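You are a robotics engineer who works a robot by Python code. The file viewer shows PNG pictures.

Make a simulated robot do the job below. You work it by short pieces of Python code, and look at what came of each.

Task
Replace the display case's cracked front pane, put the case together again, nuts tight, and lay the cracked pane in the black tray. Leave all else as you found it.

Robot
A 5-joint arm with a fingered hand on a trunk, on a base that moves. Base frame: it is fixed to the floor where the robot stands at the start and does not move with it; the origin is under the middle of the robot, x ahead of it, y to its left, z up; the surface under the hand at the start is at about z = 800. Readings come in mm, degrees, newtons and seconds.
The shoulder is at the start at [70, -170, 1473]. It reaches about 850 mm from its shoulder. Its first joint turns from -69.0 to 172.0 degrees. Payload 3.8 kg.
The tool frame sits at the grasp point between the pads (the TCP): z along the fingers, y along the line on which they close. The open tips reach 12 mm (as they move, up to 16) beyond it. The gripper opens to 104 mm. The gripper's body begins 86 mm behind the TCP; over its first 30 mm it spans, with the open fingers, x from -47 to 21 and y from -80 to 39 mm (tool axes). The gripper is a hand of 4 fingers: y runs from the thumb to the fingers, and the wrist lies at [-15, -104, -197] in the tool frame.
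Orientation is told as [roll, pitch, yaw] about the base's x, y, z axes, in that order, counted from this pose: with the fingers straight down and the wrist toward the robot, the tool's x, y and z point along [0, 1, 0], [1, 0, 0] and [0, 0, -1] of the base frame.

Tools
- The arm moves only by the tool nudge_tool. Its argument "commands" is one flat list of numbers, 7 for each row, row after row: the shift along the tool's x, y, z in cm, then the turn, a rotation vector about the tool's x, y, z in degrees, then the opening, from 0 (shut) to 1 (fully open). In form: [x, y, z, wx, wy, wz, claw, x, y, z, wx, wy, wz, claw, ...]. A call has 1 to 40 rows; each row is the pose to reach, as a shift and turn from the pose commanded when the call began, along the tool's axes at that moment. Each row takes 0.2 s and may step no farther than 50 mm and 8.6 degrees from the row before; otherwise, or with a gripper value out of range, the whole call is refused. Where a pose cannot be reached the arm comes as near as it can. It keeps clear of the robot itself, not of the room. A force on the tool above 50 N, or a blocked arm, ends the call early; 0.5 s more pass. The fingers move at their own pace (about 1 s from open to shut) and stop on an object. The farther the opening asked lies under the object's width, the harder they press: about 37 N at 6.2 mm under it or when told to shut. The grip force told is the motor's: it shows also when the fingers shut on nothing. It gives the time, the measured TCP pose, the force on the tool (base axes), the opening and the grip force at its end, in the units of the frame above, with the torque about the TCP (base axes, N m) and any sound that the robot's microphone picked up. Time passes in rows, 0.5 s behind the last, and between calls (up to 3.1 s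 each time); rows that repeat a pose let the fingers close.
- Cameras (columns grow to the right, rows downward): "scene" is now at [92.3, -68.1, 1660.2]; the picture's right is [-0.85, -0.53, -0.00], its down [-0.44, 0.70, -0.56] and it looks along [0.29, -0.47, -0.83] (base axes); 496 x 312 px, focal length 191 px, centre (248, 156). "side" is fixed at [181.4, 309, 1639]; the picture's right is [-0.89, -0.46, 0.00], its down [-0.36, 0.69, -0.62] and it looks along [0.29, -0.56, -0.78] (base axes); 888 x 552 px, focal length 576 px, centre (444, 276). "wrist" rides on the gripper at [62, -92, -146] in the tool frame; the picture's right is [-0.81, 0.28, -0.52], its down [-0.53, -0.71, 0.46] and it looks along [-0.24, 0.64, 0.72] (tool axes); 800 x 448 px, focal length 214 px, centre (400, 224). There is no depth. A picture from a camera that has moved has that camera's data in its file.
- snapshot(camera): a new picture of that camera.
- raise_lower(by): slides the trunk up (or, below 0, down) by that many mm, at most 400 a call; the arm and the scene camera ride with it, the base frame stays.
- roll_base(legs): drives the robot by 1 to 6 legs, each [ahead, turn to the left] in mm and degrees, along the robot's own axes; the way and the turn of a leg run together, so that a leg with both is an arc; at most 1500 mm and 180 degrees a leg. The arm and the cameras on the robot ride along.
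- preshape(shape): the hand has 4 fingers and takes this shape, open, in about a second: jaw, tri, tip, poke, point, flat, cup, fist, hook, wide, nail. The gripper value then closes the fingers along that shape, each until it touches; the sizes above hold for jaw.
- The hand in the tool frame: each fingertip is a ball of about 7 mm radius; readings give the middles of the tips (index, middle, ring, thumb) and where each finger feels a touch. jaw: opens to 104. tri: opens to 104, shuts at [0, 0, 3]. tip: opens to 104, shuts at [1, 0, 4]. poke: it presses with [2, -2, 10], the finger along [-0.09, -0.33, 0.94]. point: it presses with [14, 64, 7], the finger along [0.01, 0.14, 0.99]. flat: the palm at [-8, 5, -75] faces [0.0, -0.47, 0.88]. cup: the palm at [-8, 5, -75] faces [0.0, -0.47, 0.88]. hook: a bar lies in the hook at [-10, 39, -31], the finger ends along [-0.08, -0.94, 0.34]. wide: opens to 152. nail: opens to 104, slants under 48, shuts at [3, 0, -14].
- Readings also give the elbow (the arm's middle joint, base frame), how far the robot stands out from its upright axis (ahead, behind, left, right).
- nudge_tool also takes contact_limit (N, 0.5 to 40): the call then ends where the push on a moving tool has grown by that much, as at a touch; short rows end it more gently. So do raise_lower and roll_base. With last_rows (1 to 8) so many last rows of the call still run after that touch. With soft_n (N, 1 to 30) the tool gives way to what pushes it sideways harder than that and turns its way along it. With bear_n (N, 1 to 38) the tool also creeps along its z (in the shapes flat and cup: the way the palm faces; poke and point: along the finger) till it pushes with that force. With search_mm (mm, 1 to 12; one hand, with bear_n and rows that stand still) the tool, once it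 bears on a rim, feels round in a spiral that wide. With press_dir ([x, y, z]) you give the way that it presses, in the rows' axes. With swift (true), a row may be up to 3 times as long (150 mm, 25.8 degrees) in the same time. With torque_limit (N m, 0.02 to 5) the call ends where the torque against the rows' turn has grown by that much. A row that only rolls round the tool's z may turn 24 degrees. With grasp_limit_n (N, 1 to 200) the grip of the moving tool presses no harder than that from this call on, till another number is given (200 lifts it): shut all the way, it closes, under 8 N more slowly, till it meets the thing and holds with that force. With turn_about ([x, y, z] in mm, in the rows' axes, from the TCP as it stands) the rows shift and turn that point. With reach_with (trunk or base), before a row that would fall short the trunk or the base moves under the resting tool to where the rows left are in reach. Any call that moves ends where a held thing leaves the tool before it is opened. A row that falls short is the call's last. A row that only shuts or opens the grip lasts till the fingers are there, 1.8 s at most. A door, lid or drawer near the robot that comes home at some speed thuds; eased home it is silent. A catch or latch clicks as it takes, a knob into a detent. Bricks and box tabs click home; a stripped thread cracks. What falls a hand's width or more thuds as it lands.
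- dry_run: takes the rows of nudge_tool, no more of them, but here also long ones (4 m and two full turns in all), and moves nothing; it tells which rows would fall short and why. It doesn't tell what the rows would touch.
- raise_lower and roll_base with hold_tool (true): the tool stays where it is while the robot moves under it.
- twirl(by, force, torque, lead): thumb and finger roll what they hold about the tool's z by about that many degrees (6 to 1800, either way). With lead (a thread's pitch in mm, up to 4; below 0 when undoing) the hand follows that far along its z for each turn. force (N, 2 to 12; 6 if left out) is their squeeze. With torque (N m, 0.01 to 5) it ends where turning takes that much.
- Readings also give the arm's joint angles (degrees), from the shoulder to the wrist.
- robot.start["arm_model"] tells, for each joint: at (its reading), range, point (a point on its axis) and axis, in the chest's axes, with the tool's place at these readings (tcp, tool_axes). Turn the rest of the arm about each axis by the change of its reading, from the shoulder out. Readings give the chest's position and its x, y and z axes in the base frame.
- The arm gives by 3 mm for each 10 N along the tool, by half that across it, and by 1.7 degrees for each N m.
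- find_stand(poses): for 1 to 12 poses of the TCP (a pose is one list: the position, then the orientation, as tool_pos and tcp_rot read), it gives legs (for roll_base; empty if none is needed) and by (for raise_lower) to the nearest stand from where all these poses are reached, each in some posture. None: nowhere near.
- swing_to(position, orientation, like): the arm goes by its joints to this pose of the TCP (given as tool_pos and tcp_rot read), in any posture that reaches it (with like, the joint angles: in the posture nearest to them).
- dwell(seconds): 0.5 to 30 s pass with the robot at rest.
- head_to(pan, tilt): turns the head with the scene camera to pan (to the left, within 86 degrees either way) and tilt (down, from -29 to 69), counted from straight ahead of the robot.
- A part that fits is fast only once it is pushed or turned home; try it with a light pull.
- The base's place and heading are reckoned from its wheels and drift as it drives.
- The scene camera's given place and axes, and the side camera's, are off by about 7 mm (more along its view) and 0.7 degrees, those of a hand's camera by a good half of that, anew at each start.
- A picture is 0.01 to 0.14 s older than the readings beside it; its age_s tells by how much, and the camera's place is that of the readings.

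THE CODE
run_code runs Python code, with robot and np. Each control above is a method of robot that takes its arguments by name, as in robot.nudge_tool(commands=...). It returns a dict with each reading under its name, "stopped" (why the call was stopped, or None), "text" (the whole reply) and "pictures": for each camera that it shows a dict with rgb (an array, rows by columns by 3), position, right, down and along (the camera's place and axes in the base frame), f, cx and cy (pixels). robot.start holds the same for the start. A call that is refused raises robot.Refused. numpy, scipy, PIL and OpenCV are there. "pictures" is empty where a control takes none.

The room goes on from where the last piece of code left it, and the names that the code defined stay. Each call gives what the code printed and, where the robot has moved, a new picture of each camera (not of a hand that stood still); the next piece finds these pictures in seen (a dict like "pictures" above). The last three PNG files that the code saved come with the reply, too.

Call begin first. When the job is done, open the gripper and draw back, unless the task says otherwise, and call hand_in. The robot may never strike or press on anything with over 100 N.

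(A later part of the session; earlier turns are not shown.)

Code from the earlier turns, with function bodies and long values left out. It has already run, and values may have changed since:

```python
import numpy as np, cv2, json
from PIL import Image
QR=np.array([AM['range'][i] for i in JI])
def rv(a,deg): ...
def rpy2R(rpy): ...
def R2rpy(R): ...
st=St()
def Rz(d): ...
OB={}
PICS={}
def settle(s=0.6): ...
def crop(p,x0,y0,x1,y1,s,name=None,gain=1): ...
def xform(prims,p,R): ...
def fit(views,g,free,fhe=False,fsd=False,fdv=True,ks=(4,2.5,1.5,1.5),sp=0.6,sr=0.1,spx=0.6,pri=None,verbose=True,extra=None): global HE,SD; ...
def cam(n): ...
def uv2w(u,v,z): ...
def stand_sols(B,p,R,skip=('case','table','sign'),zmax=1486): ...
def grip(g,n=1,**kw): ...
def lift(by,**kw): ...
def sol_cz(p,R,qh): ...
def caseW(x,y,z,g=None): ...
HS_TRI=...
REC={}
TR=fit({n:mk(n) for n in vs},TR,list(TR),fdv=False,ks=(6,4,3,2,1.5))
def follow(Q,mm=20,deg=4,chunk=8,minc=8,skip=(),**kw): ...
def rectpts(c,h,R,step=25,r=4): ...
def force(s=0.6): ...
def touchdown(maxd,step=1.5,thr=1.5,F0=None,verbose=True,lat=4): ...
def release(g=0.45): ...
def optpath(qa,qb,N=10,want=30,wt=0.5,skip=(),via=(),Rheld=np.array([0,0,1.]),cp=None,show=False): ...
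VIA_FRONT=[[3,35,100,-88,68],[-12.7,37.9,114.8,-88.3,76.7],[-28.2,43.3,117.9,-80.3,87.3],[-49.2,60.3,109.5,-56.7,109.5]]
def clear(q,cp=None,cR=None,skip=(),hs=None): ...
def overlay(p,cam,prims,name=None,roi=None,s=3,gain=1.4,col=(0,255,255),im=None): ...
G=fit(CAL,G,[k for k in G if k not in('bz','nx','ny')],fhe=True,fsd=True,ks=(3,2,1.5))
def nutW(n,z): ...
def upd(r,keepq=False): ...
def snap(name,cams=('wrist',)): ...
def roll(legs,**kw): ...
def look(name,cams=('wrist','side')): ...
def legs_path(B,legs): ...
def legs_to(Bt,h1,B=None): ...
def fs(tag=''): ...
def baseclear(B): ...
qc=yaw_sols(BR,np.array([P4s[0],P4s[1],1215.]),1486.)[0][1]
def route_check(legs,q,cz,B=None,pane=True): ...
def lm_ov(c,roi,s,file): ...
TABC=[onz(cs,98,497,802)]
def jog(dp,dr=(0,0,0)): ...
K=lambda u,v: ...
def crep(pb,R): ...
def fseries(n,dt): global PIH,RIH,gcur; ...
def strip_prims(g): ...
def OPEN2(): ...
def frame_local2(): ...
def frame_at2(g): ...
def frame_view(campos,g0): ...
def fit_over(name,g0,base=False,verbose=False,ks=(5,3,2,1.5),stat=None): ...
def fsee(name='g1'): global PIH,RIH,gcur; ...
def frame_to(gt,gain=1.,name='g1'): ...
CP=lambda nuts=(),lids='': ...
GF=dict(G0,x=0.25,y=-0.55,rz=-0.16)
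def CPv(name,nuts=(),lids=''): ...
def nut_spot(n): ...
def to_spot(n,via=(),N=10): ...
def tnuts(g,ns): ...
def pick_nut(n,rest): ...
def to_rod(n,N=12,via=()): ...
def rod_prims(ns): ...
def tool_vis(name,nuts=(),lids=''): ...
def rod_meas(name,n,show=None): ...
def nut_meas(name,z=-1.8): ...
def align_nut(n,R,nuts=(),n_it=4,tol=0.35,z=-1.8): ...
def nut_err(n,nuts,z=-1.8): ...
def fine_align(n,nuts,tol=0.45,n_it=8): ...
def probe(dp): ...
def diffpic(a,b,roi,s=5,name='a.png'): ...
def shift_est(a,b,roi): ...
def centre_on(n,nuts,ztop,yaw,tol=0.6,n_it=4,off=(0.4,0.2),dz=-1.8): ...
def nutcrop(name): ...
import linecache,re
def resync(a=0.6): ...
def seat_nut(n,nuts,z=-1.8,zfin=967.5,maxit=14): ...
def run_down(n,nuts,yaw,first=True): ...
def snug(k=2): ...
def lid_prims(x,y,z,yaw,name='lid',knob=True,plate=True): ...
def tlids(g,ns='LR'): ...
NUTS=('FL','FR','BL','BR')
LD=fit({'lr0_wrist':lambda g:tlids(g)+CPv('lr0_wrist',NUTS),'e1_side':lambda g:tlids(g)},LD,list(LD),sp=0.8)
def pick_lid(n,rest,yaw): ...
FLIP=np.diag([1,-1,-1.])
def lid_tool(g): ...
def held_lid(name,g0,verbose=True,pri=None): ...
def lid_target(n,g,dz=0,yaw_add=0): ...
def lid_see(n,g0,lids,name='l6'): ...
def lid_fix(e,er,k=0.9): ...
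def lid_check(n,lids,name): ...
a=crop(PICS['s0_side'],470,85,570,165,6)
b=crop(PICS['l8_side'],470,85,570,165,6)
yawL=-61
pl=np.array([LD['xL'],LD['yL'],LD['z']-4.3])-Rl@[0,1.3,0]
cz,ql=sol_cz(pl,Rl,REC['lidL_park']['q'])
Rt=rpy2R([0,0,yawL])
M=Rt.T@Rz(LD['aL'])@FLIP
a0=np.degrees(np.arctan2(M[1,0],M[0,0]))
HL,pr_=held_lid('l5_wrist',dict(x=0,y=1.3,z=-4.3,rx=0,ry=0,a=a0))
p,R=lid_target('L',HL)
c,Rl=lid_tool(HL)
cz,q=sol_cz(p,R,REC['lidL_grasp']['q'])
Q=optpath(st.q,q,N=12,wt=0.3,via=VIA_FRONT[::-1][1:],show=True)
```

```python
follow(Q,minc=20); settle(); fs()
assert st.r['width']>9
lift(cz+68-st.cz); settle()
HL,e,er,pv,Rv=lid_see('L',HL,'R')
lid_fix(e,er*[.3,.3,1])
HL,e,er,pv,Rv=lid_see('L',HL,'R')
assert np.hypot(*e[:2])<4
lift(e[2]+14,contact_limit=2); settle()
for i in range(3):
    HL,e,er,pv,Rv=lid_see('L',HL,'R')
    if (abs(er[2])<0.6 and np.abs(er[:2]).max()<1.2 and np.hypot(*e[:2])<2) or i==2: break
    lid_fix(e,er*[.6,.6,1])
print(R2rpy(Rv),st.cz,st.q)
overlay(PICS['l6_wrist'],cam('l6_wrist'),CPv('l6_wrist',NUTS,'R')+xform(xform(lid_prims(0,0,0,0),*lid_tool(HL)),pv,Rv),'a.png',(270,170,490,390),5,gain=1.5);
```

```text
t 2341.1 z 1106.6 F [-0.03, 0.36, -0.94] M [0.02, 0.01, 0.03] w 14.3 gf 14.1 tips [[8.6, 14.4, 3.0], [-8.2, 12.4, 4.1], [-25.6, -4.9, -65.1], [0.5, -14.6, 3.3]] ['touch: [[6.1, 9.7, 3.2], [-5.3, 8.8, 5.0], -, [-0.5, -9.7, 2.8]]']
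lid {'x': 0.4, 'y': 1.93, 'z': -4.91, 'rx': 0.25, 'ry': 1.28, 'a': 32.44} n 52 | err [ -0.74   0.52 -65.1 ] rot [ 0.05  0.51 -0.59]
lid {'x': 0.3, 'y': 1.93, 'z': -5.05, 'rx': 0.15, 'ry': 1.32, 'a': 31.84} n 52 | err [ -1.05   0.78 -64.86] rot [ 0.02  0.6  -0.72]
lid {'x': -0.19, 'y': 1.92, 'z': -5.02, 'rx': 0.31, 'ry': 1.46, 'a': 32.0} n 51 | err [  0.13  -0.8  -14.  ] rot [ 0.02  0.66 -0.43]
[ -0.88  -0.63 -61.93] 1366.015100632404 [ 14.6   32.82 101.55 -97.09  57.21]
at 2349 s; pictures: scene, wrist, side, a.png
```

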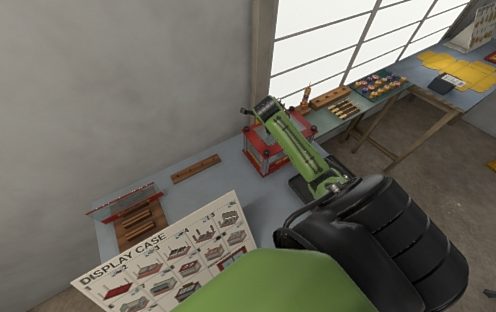

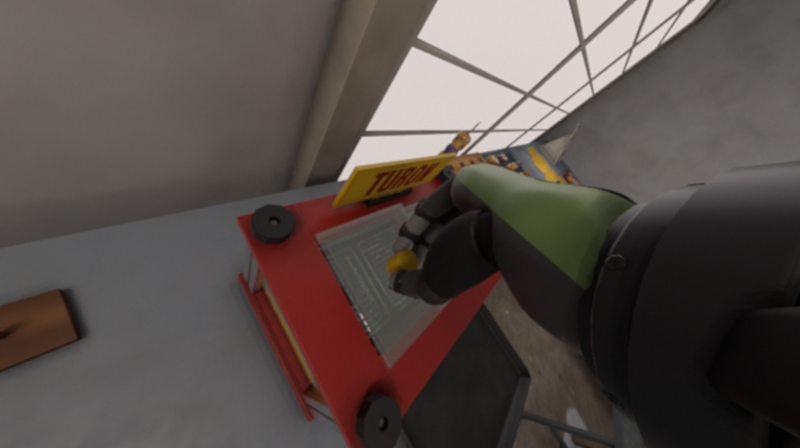

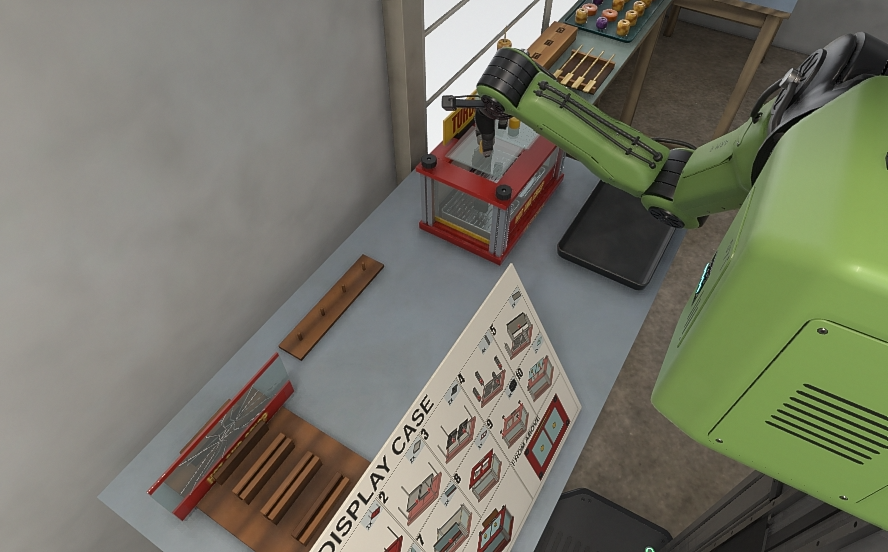

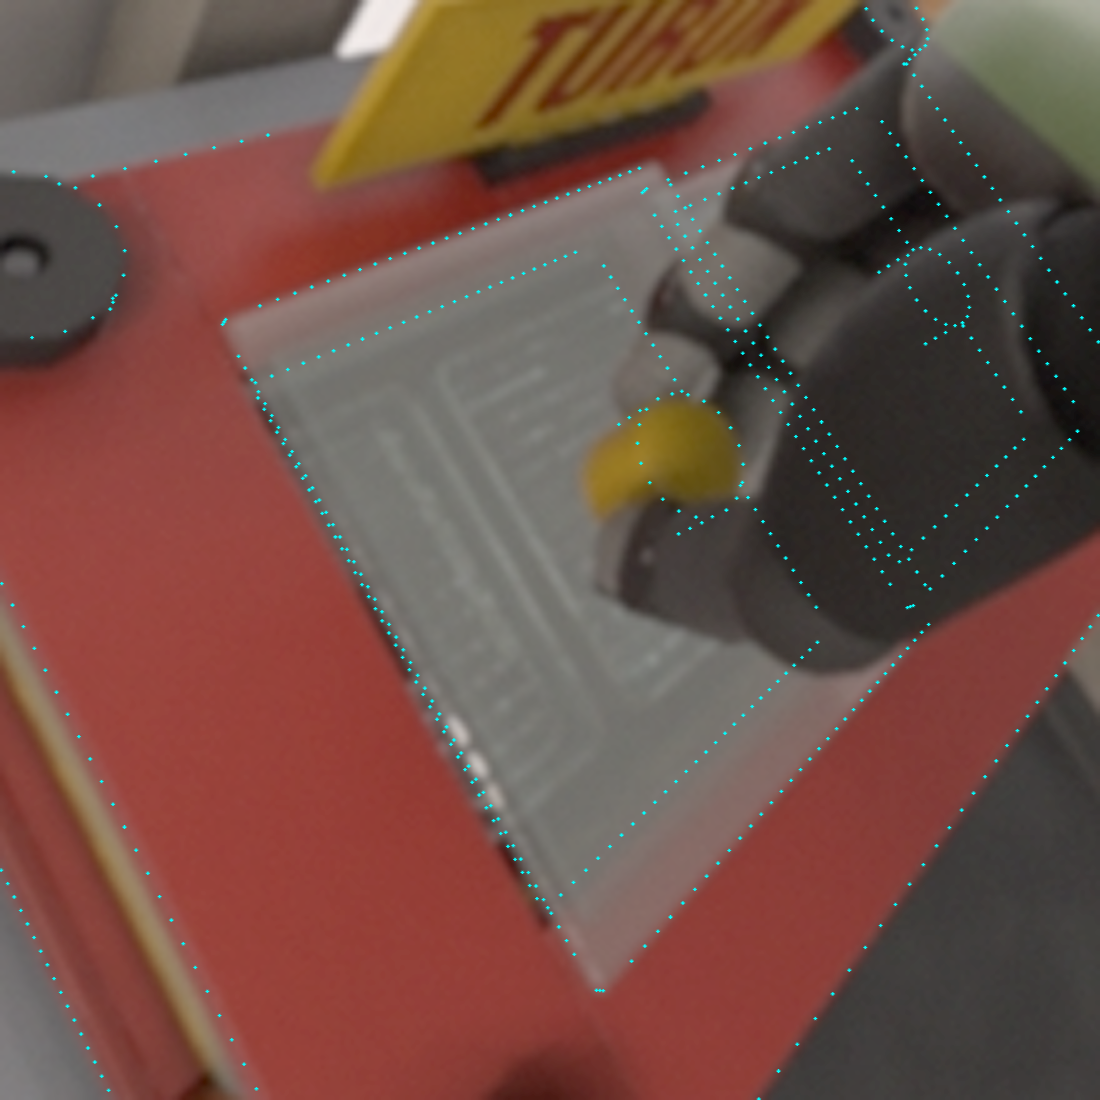

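```python
F0=force(); print(F0)
lift(e[2]+7); settle()
HL,e,er,pv,Rv=lid_see('L',HL,'R')
for i in range(2):
    if np.hypot(*e[:2])>0.8: jog(e*[.8,.8,0]); settle(); HL,e,er,pv,Rv=lid_see('L',HL,'R')
d,F=touchdown(10,1.2,1.4,F0,lat=2.5)
HL,e,er,pv,Rv=lid_see('L',HL,'R'); fs()
crop(PICS['l6_wrist'],270,170,490,390,5,'b.png',1.5);
```

```text
[-0.35  0.23 -0.87]
lid {'x': -0.47, 'y': 1.81, 'z': -4.96, 'rx': 0.27, 'ry': 0.98, 'a': 31.17} n 51 | err [-0.16  0.3  -7.15] rot [ 0.06  0.21 -1.37]
touchdown [(1.2, np.float64(984.8), [0.4, 0.0, -0.3]), (2.4, np.float64(983.7), [0.6, -0.2, -0.2]), (3.6, np.float64(981.1), [0.6, -0.5, 0.1]), (4.8, np.float64(979.7), [0.6, 0.3, 0.5]), (6.0, np.float64(979.9), [0.4, 0.0, 1.4])]
lid {'x': -0.69, 'y': 2.6, 'z': -4.99, 'rx': 1.48, 'ry': 1.43, 'a': 30.24} n 48 | err [ 0.19  0.04 -2.14] rot [-1.02  0.12 -2.15]
 t 2357.3 z 979.9 F [0.02, 0.23, 0.57] M [-0.06, 0.0, 0.04] w 13.6 gf 13.9 tips [[7.9, 13.4, 3.3], [-8.2, 12.4, 4.1], [-25.6, -4.9, -65.1], [-0.2, -11.9, 0.6]] ['touch: [[6.5, 10.4, 2.5], [-5.5, 11.8, 11.0], -, [-0.9, -8.7, 3.5]]']
at 2357 s; pictures: scene, wrist, side, b.png
```

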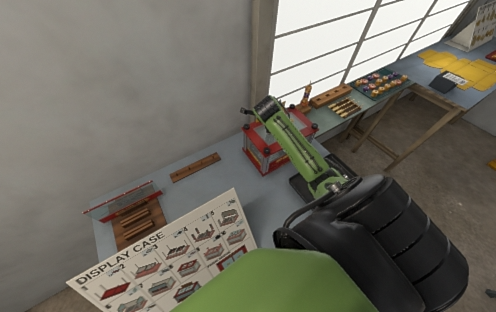

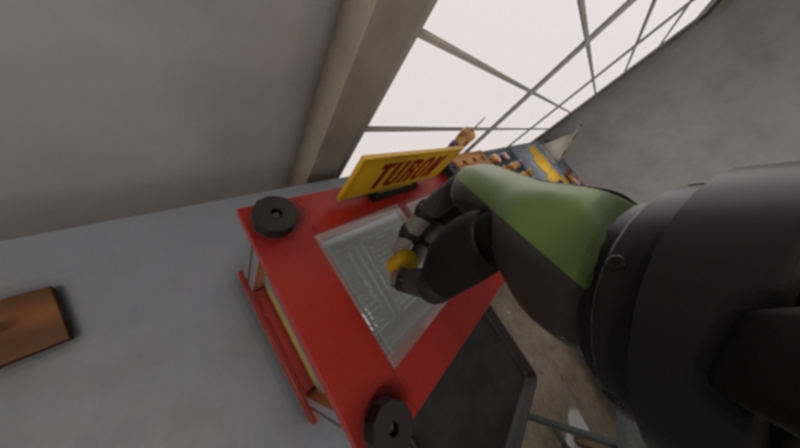

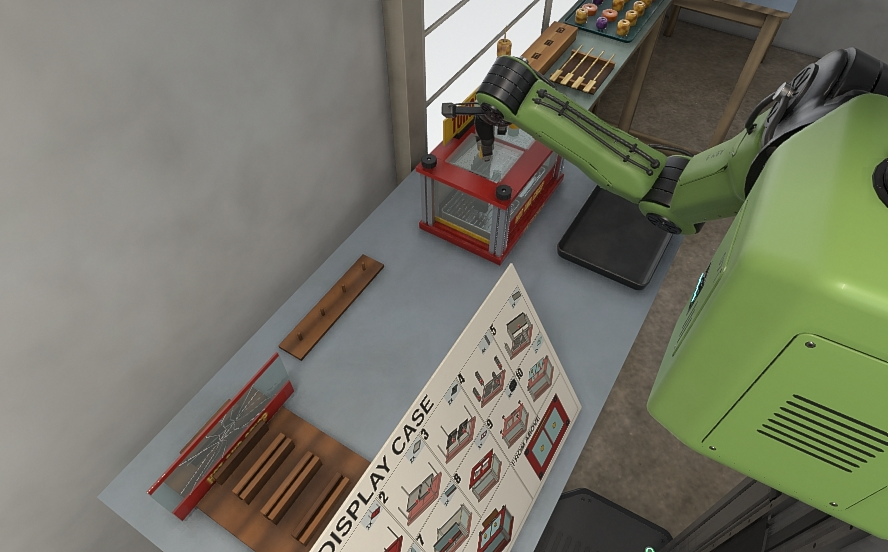

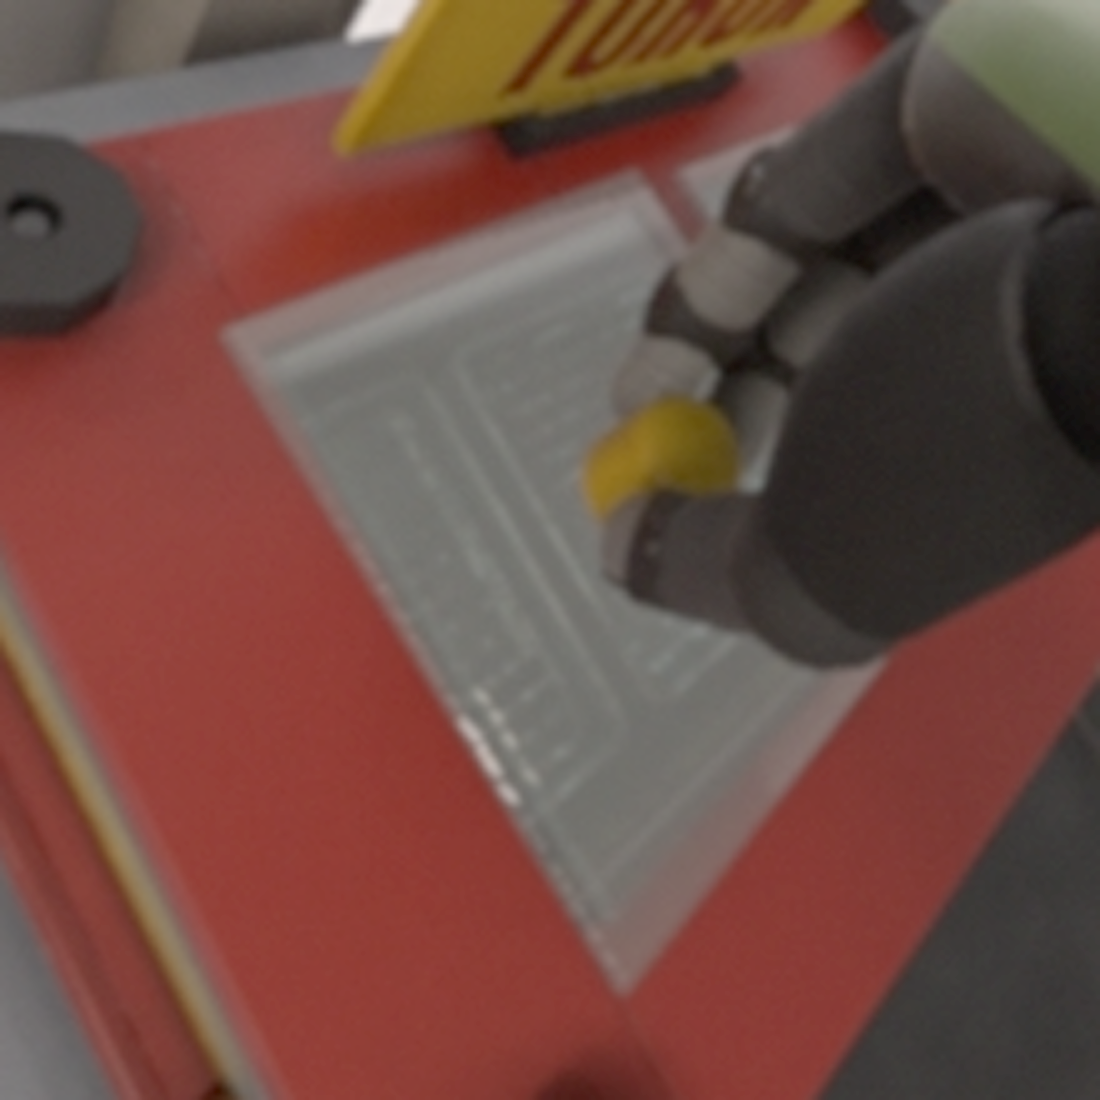

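```python
lift(4); settle()
for i in range(4):
    HL,e,er,pv,Rv=lid_see('L',HL,'R')
    if abs(er[2])<0.7 and np.hypot(*e[:2])<0.8: break
    if i==3: break
    if abs(er[2])>=0.7: lid_fix(e,er*[.3,.3,1])
    else: jog(e*[.8,.8,0]); settle()
d,F=touchdown(-e[2]+2.5,1.4,1.4,F0,lat=2.5)
HL,e,er,pv,Rv=lid_see('L',HL,'R'); fs()
crop(PICS['l6_wrist'],270,170,490,390,5,'b.png',1.5);
```

```text
lid {'x': -0.78, 'y': 3.11, 'z': -4.95, 'rx': 2.68, 'ry': 1.93, 'a': 30.18} n 47 | err [ 0.02 -0.08 -5.48] rot [-2.26  0.   -2.17]
lid {'x': -0.26, 'y': 3.02, 'z': -4.95, 'rx': 2.29, 'ry': 2.84, 'a': 32.0} n 49 | err [-0.84  0.21 -6.4 ] rot [-1.89  0.72  1.19]
lid {'x': -0.27, 'y': 3.66, 'z': -4.97, 'rx': 3.72, 'ry': 2.82, 'a': 29.59} n 44 | err [ 1.02 -0.27 -6.27] rot [-2.32  0.21 -2.  ]
Traceback (most recent call last):
  File "code32", line 22, in correct
    p,R=wfk(st.q); moveto(p+dp,Rot.from_rotvec(np.radians(dr)).as_matrix()@R,**kw)
                   ~~~~~~^^^^^^^^^^^^^^^^^^^^^^^^^^^^^^^^^^^^^^^^^^^^^^^^^^^^^^^^^
  File "code31", line 35, in moveto
    cz,q=sol_cz(p,R,st.q); d=cz-st.cz
         ~~~~~~^^^^^^^^^^
  File "code31", line 32, in sol_cz
    rel,Rr=tochest([p[0],p[1],0],R,np.array([st.B[0],st.B[1],0])); z,q=near(zs(rel[0],rel[1],Rr),np.array(qh)); return p[2]-z,q
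                                                                       ~~~~^^^^^^^^^^^^^^^^^^^^^^^^^^^^^^^^^^^
  File "code31", line 26, in near
    if not sol: raise Halt('no solution')
                ^^^^^^^^^^^^^^^^^^^^^^^^^
Halt: no solution
at 2363 s; pictures: scene, wrist, side
```

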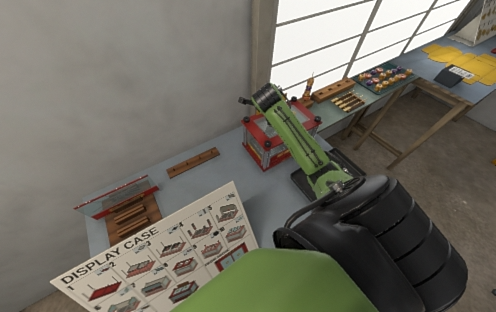

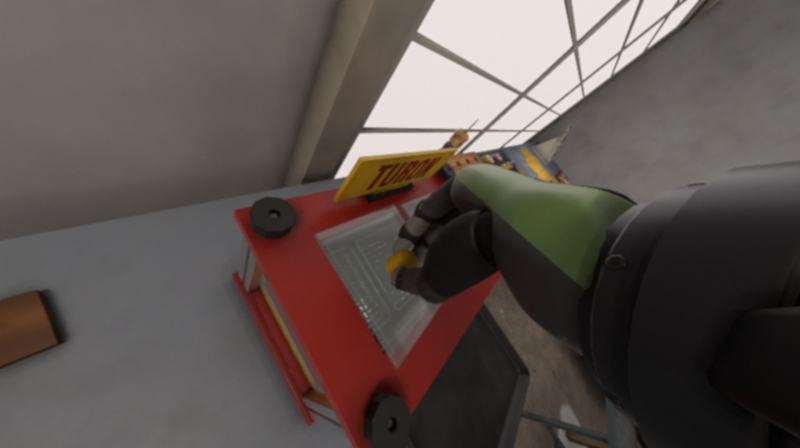

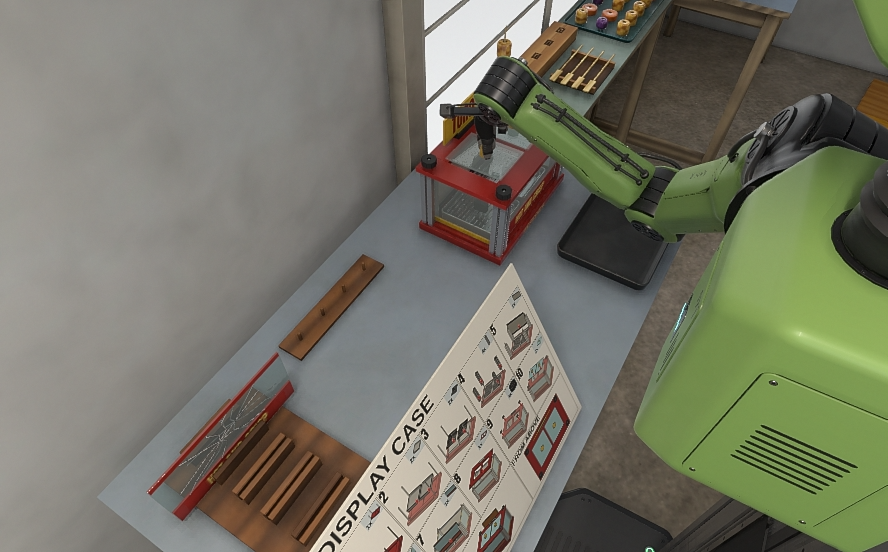

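```python
print(st.q,st.cz,QR)
d,F=touchdown(7,1.2,1.2,F0,lat=2.5)
HL,e,er,pv,Rv=lid_see('L',HL,'R'); fs()
release(0.42); st.hs=HS_TRI; fs(); lift(26,contact_limit=3); settle()
g=lid_check('L','LR','l7')
crop(PICS['l7_wrist'],230,180,490,440,4,'b.png',1.5);
```

```text
[  18.14   34.11  105.54 -104.43   55.61] 1313.0617456437706 [[ -66.  170.]
 [ -23.  147.]
 [   2.  144.]
 [-115.  115.]
 [-172.  172.]]
touchdown [(1.2, np.float64(983.2), [0.7, -0.2, 0.4]), (2.4, np.float64(982.4), [1.2, 1.2, 1.7])]
lid {'x': -0.3, 'y': 2.72, 'z': -4.7, 'rx': 4.31, 'ry': 2.58, 'a': 27.93} n 47 | err [ 1.38 -0.86 -4.48] rot [-2.66 -0.23 -3.67]
 t 2365.6 z 982.4 F [0.8, 1.43, 0.87] M [-0.02, -0.01, -0.05] w 12.4 gf 14.4 tips [[8.2, 10.9, 3.3], [-10.4, 11.5, 4.2], [-25.6, -4.9, -65.1], [-1.3, -12.0, 1.9]] ['touch: [[6.9, 10.7, 2.8], [-6.4, 8.7, 10.7], -, [-0.3, -8.8, 2.4]]']
 t 2368.2 z 982.0 F [-0.24, -0.36, -0.03] M [0.01, 0.01, 0.0] w 42.3 gf 0.1 tips [[7.8, 29.5, 3.7], [-8.1, 28.9, 3.8], [-24.4, -7.6, -55.0], [-0.2, -29.3, 3.8]] []
x=-0.60(0.20) y=-1.13(0.19) z=-0.67(0.32) rx=0.67(0.30) ry=-0.01(0.37) a=0.12(0.22)
   l7_wrist 220 / 254 med 0.26 [0.01, -0.19, -0.26, 0.22, 0.01, 0.22]
   l7_side 27 / 27 med 0.25
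at 2371 s; pictures: scene, wrist, side, b.png
```

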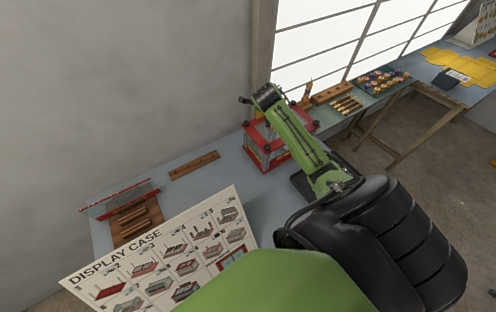

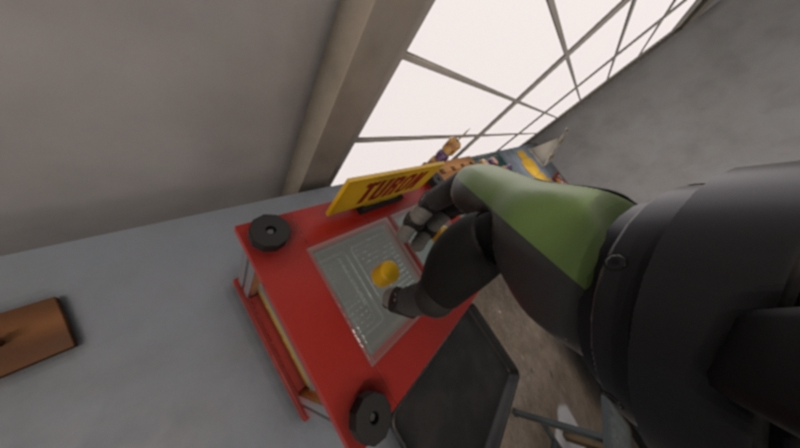

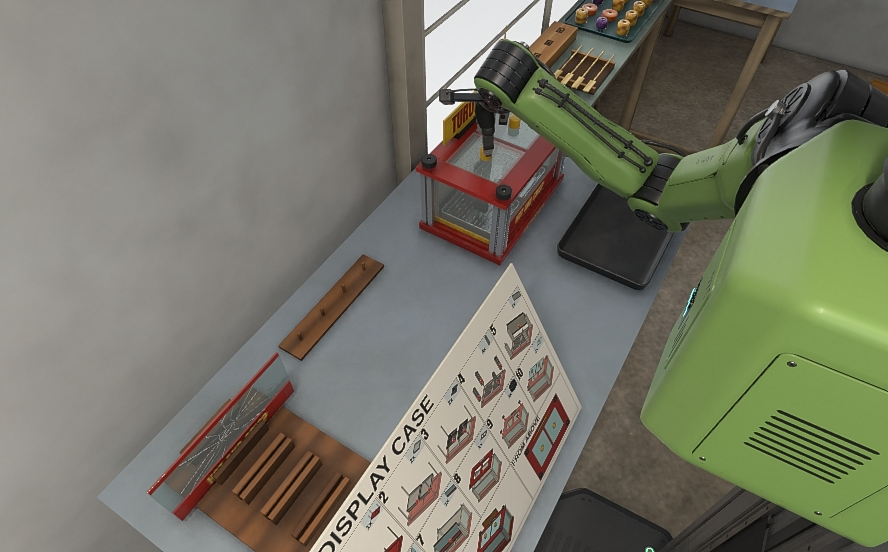

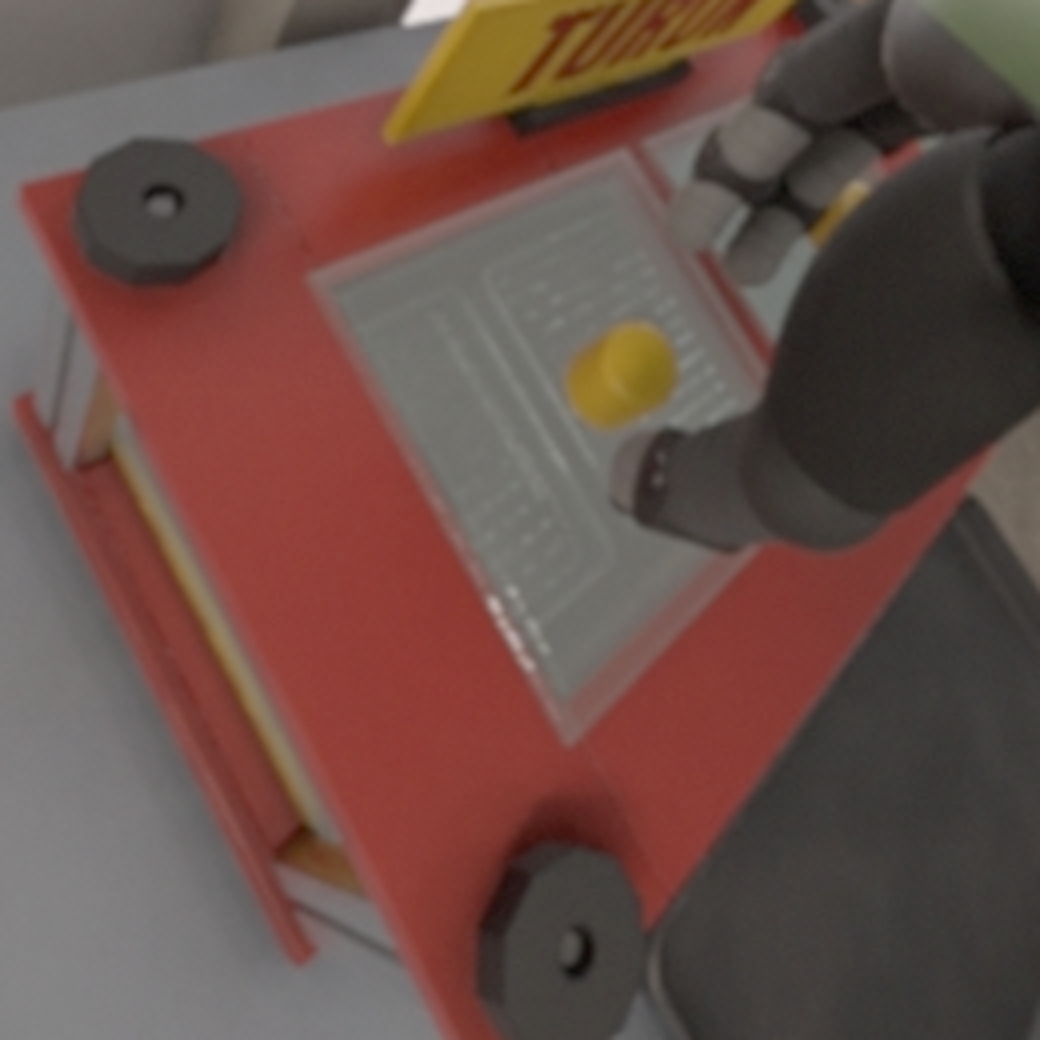

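```python
lift(1486.6-st.cz); settle(); look('l8')
a=crop(PICS['s0_side'],410,75,590,270,3); b=crop(PICS['l8_side'],410,75,590,270,3); Image.fromarray(np.hstack([a,b])).save('a.png')
a=crop(PICS['s0_side'],440,125,540,200,6); b=crop(PICS['l8_side'],440,125,540,200,6); Image.fromarray(np.hstack([a,b])).save('b.png')
OB.pop('lids',None)
srcs={k:''.join(v[2]) for k,v in linecache.cache.items() if str(k).startswith('code') and len(v)>2}
for k in sorted(srcs,key=lambda s:int(s[4:])):
    if ('rack_stand' in srcs[k] or 'oldpane_rack' in srcs[k] or 'route_check(' in srcs[k]) and int(k[4:])<170:
        print('#####',k,len(srcs[k]))
```

```text
##### code114 710
##### code116 804
##### code119 255
##### code131 222
##### code136 680
at 2374 s; pictures: scene, wrist, side, a.png, b.png
```

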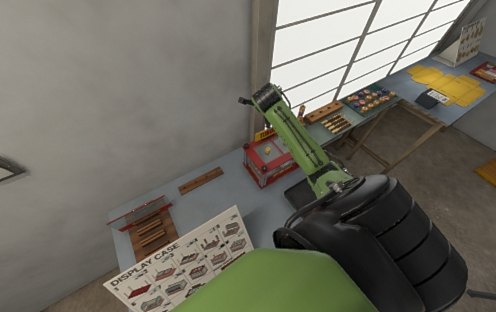

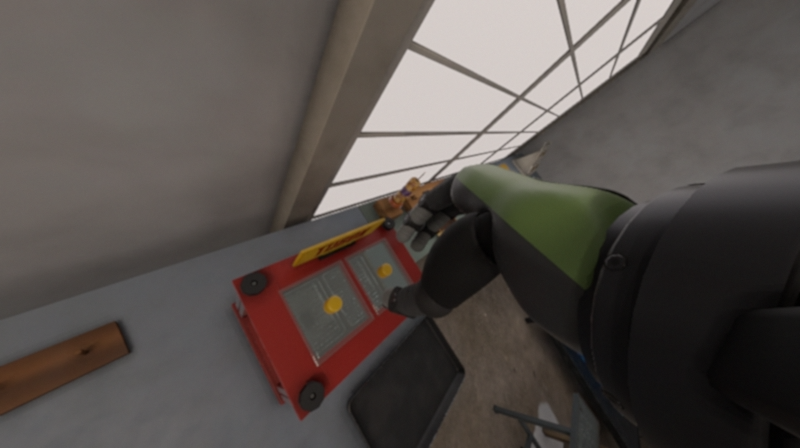

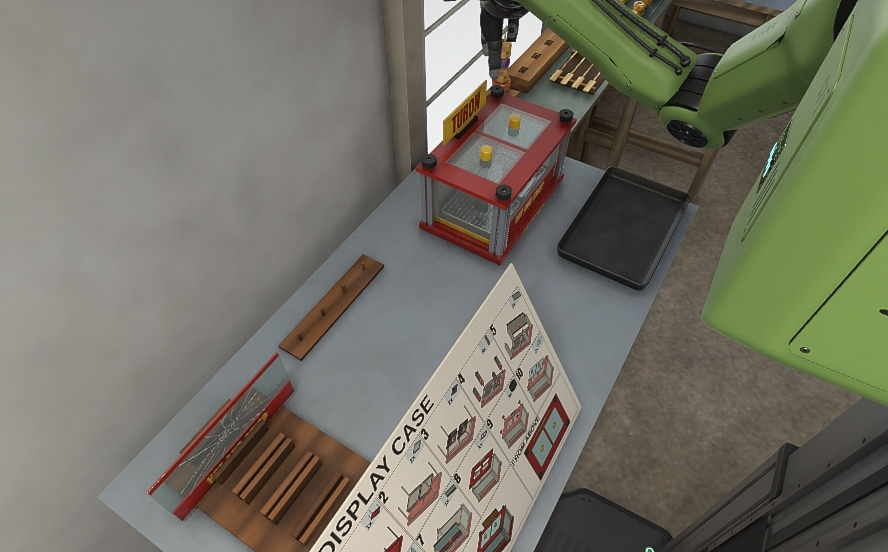

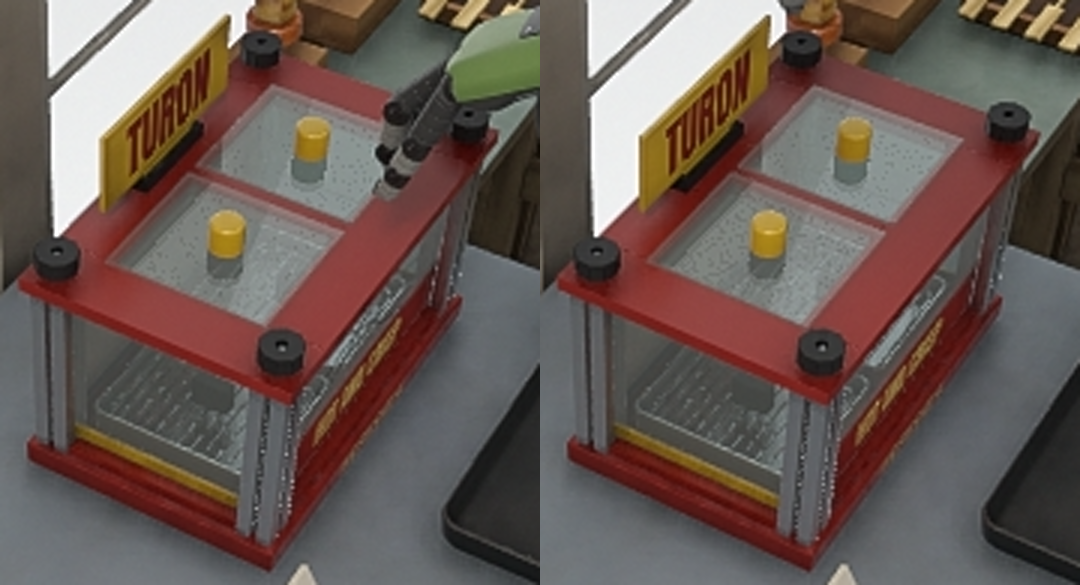

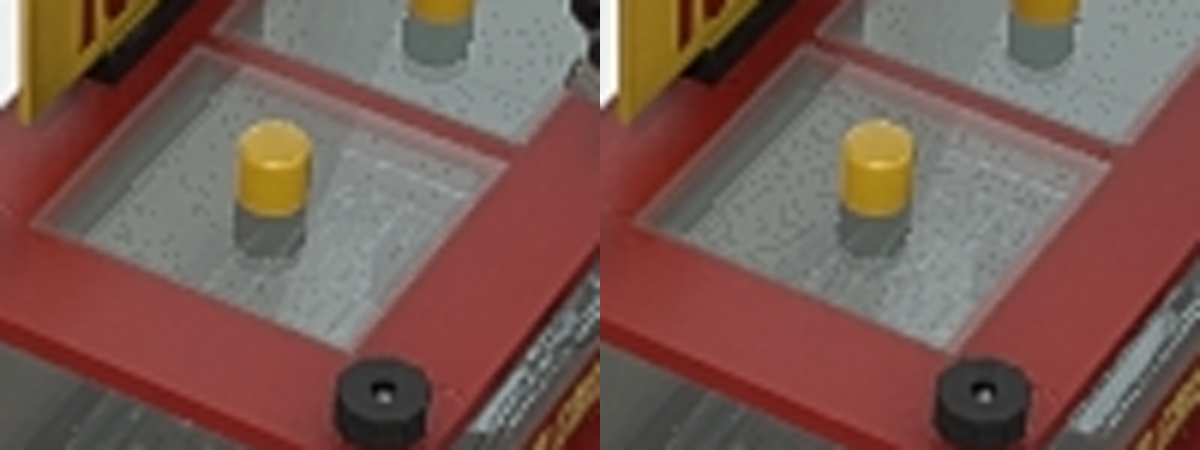

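```python
Rtr=Rz(TR['yaw']); TC=uv2w(TR['u'],TR['v'],0)
def tW(x,y,z): return TC+Rtr@[x,y,z]
def Rpitch(a,yaw=0): return Rtr@rv([0,1,0],-a)@rpy2R([0,0,yaw])     # a>0: fingers point forward, thumb underneath
print(Rpitch(30)@[0,0,1],Rpitch(30)@[0,-1,0])
def arc(phi,r=106,foot=72,z0=807.): return tW(foot-r*np.cos(np.radians(phi)),0,z0+r*np.sin(np.radians(phi)))
poses=[(arc(90)+[0,0,25],Rpitch(0)),(arc(68)+[0,0,25],Rpitch(25)),(arc(60),Rpitch(30)),(arc(40)+Rtr@[20,0,12],Rpitch(30)),(arc(10)+Rtr@[20,0,12],Rpitch(30))]
res=[]
for bx in (-260,-200,-140,-80,-10):
    for by in (-260,-190,-120,-50):
        for th in (-15,0,13,25):
            B=np.array([bx,by,th],float)
            if baseclear(B)<30: continue
            ss=[[o for o in stand_sols(B,p,R,skip=('table','tray'))] for p,R in poses]
            if all(ss):
                s0=[s[0] for s in ss]; czs=[o[0] for o in s0]
                res.append((max(czs)-min(czs),B.tolist(),czs,round(min(o[2][0] for o in s0)),min(o[3] for o in s0),s0[0][1],s0[2][1],s0[-1][1]))
for r_ in sorted(res)[:30]: print(r_)
```

```text
[ 0.5  -0.03 -0.87] [-0.86  0.06 -0.5 ]
(14, [-140.0, -50.0, -15.0], [1205, 1197, 1205, 1211, 1207], 22, 135, [-47, 134, 96, 3, 125], [-26, 77, 109, -8, 73], [-28, 67, 104, -3, 62])
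(32, [-140.0, -120.0, -15.0], [1204, 1172, 1184, 1194, 1201], 22, 122, [-45, 141, 109, -8, 132], [-26, 77, 123, -23, 72], [-29, 61, 117, -15, 56])
(34, [-260.0, -50.0, 0.0], [1230, 1226, 1247, 1255, 1260], 22, 270, [-55, 127, 77, 10, 130], [-22, 70, 92, -6, 72], [-21, 58, 85, 1, 60])
(50, [-80.0, -50.0, -15.0], [1265, 1306, 1315, 1315, 1296], 22, 138, [-49, 122, 103, -5, 114], [-29, 60, 98, 4, 55], [-31, 54, 92, 11, 49])
(62, [-200.0, -50.0, -15.0], [1122, 1072, 1060, 1069, 1077], 22, 184, [-44, 144, 86, 16, 136], [-21, 105, 111, -11, 101], [-23, 90, 112, -12, 85])
(65, [-80.0, -120.0, -15.0], [1257, 1298, 1320, 1322, 1306], 22, 129, [-48, 128, 116, -17, 119], [-31, 52, 109, -6, 47], [-33, 46, 102, 2, 41])
(68, [-80.0, -190.0, -15.0], [1230, 1241, 1292, 1298, 1290], 22, 102, [-46, 139, 128, -28, 131], [-33, 46, 124, -19, 41], [-36, 39, 114, -8, 33])
(76, [-10.0, -50.0, -15.0], [1324, 1400, 1398, 1394, 1363], 22, 109, [-51, 107, 106, -9, 98], [-32, 50, 84, 19, 45], [-33, 47, 79, 25, 42])
(77, [-260.0, -120.0, 0.0], [1249, 1207, 1239, 1256, 1284], 22, 259, [-55, 132, 89, -2, 135], [-22, 67, 106, -19, 68], [-20, 48, 93, -8, 50])
(93, [-200.0, -50.0, 0.0], [1284, 1343, 1375, 1377, 1362], 22, 242, [-54, 117, 86, 1, 120], [-20, 51, 77, 9, 53], [-20, 45, 68, 17, 47])
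(100, [-10.0, -120.0, -15.0], [1312, 1410, 1412, 1408, 1378], 22, 99, [-51, 110, 120, -23, 101], [-35, 42, 93, 12, 37], [-36, 39, 87, 19, 34])
(124, [-140.0, -50.0, 0.0], [1331, 1441, 1455, 1452, 1423], 22, 232, [-54, 106, 92, -4, 109], [-19, 42, 61, 24, 44], [-19, 39, 54, 31, 41])
(127, [-10.0, -190.0, -15.0], [1277, 1396, 1404, 1401, 1373], 22, 78, [-50, 119, 134, -37, 111], [-39, 34, 104, 4, 29], [-40, 32, 98, 12, 26])
(128, [-200.0, -120.0, 0.0], [1290, 1348, 1414, 1418, 1405], 22, 242, [-54, 122, 98, -11, 125], [-19, 40, 81, 4, 42], [-18, 35, 70, 14, 36])
(148, [-260.0, -50.0, 13.0], [1317, 1449, 1465, 1462, 1431], 22, 291, [-57, 105, 73, 7, 119], [-6, 43, 36, 31, 47], [-4, 40, 27, 39, 44])
(159, [-260.0, -190.0, 0.0], [1254, 1156, 1148, 1168, 1307], 22, 246, [-56, 140, 99, -12, 144], [-23, 82, 125, -39, 84], [-18, 36, 98, -14, 38])
(178, [-200.0, -190.0, 0.0], [1284, 1305, 1457, 1462, 1449], 22, 233, [-55, 131, 109, -22, 134], [-16, 28, 80, 3, 30], [-15, 24, 67, 14, 25])
at 2374 s; pictures: none, as the robot has not moved
```

```python
print(stand_sols(np.array([-140,-50,-15.]),*poses[-1],skip=('table','tray')))
Q=optpath(st.q,qc,N=12,want=45,wt=0.03,show=True)
BRk=REC['rack_stand'].copy(); print(BRk)
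B1=np.array([st.B[0]-150*np.cos(np.radians(st.B[2])),st.B[1]-150*np.sin(np.radians(st.B[2])),st.B[2]])
LG=[[-150,0]]+legs_to(BRk,-81.,B1); print(LG); route_check(LG,qc,st.cz,pane=False)
print([ (np.round(b).tolist(),baseclear(b)) for b in legs_path(st.B,LG)][::3])
```

```text
[(1207, [-28, 67, 104, -3, 62], (131.5271074668775, 'case', 'hand3'), 139)]
path: rows 37 max tilt 29.0 clear 84.2 ('wall', 'hand3') ends 127.4 84.2
   [ 11.45  38.85 108.35 -93.55  61.33] [ 490.97 -463.95 1159.01] [  2.58  -9.54 -60.74] 130 sign hand0
   [  4.68  44.24 110.46 -82.7   67.06] [ 492.39 -480.44 1162.63] [  6.07 -16.27 -57.44] 136 sign hand0
   [ -2.06  50.52 111.61 -71.92  72.82] [ 492.66 -492.22 1168.22] [  8.26 -21.71 -52.7 ] 140 sign hand2
   [ -8.59  57.76 111.73 -61.3   78.63] [ 492.82 -500.11 1174.7 ] [  8.95 -25.63 -46.43] 144 sign hand2
   [-14.82  65.87 110.82 -50.92  84.48] [ 493.7  -504.78 1181.25] [  8.29 -27.75 -38.85] 149 sign hand2
   [-20.66  74.67 108.93 -40.84  90.36] [ 495.86 -506.99 1187.43] [  6.72 -27.89 -30.56] 154 sign hand2
   [-26.13  83.89 106.14 -31.1   96.27] [ 499.59 -507.47 1193.12] [  4.85 -26.08 -22.34] 159 sign hand2
   [-31.3   93.29 102.52 -21.72 102.17] [ 505.13 -506.73 1198.44] [  3.17 -22.59 -14.89] 152 wall hand3
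   [-36.28 102.62  98.13 -12.69 108.07] [ 512.79 -504.96 1203.45] [  1.92 -17.81  -8.63] 139 wall hand3
   [-41.18 111.71  92.99  -4.02 113.93] [ 522.98 -501.91 1208.13] [  1.07 -12.2   -3.69] 123 wall hand3
   [-46.1  120.42  87.16   4.34 119.75] [ 536.19 -496.59 1212.33] [ 0.46 -6.16  0.04] 105 wall hand3
   [-51.06 128.79  80.76  12.45 125.52] [ 552.65 -486.43 1215.74] [-0.01  0.    2.86] 84 wall hand3
[-38.72 560.86   9.96]
[[-150, 0], [0, np.float64(-79.71147470204872)], [np.float64(-533.5493381345276), 0], [0, np.float64(90.96180807906785)], [np.float64(200.93998986865864), 0]]
legs [[-150.0, 0.0], [0.0, -79.7], [-533.5, 0.0], [0.0, 91.0], [200.9, 0.0]] end [-38.7, 560.9, 10.0] arm 86 wall hand3 base 31 chest 210
[([-18.0, -4.0, -1.0], 80), ([-63.0, -3.0, -1.0], 112), ([-108.0, -2.0, -1.0], 144), ([-153.0, -1.0, -1.0], 176), ([-153.0, -1.0, -7.0], 178), ([-153.0, -1.0, -14.0], 175), ([-153.0, -1.0, -20.0], 155), ([-153.0, -1.0, -26.0], 136), ([-153.0, -1.0, -32.0], 125), ([-153.0, -1.0, -38.0], 126), ([-153.0, -1.0, -44.0], 135), ([-153.0, -1.0, -50.0], 140), ([-153.0, -1.0, -56.0], 139), ([-153.0, -1.0, -63.0], 133), ([-153.0, -1.0, -69.0], 125), ([-153.0, -1.0, -75.0], 127), ([-153.0, -1.0, -81.0], 141), ([-160.0, 44.0, -81.0], 109), ([-167.0, 89.0, -81.0], 88), ([-175.0, 135.0, -81.0], 82), ([-182.0, 180.0, -81.0], 82), ([-189.0, 225.0, -81.0], 82), ([-196.0, 270.0, -81.0], 82), ([-203.0, 315.0, -81.0], 82), ([-210.0, 360.0, -81.0], 88), ([-218.0, 406.0, -81.0], 110), ([-225.0, 451.0, -81.0], 142), ([-232.0, 496.0, -81.0], 132), ([-237.0, 526.0, -79.0], 101), ([-237.0, 526.0, -73.0], 99), ([-237.0, 526.0, -67.0], 100), ([-237.0, 526.0, -61.0], 104), ([-237.0, 526.0, -55.0], 112), ([-237.0, 526.0, -49.0], 101), ([-237.0, 526.0, -43.0], 88), ([-237.0, 526.0, -37.0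], 77), ([-237.0, 526.0, -30.0], 71), ([-237.0, 526.0, -24.0], 67), ([-237.0, 526.0, -18.0], 68), ([-237.0, 526.0, -12.0], 72), ([-237.0, 526.0, -6.0], 80), ([-237.0, 526.0, -0.0], 77), ([-237.0, 526.0, 6.0], 70), ([-221.0, 529.0, 10.0], 64), ([-176.0, 537.0, 10.0], 53), ([-130.0, 545.0, 10.0], 41), ([-84.0, 553.0, 10.0], 31), ([-39.0, 561.0, 10.0], 56)]
at 2374 s; pictures: none, as the robot has not moved
```

```python
follow(Q,minc=40); settle(); grip(0.28,2); settle()
roll([[-150,0]])
LG=legs_to(BRk,-81.); route_check(LG,st.q,st.cz,pane=False)
r=robot.head_to(pan=0,tilt=50); upd(r,True)
roll(LG[:1])
LG=legs_to(BRk,st.B[2]); route_check(LG,st.q,st.cz,pane=False)
roll([[-330,0]])
snap('nv',('scene',))
LM={'sheetTR':[318.5,-153,1067],'sheetTL':[343,264,1067],'tabFR':uv2w(150,-680,802),'tabBL':TABC[0]}
for n in NUTS: LM['n'+n]=nutW(n,977.5)
for n,s_ in (('kL',1),('kR',-1)): LM[n]=caseW(0,s_*54.3,982.5)
lm_ov(PICS['nv_scene'],(0,100,250,312),5,'a.png')
```

```text
base [-161.0, -1.33, -1.35] odo [-162.1, 1.1, -2.4] clear 182
legs [[0.0, -79.7], [-532.6, 0.0], [0.0, 91.0], [208.8, 0.0]] end [-38.7, 560.9, 10.0] arm 86 wall hand3 base 31 chest 296
base [-159.8, -1.11, -83.04] odo [-163.7, 3.2, -84.4] clear 151
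legs [[0.0, 0.0], [-533.3, 0.0], [0.0, 93.0], [188.6, 0.0]] end [-38.7, 560.9, 10.0] arm 86 wall hand3 base 31 chest 301
base [-197.55, 327.26, -83.11] odo [-188.1, 331.4, -84.4] clear 78
at 2397 s; pictures: scene, wrist, side, a.png
```

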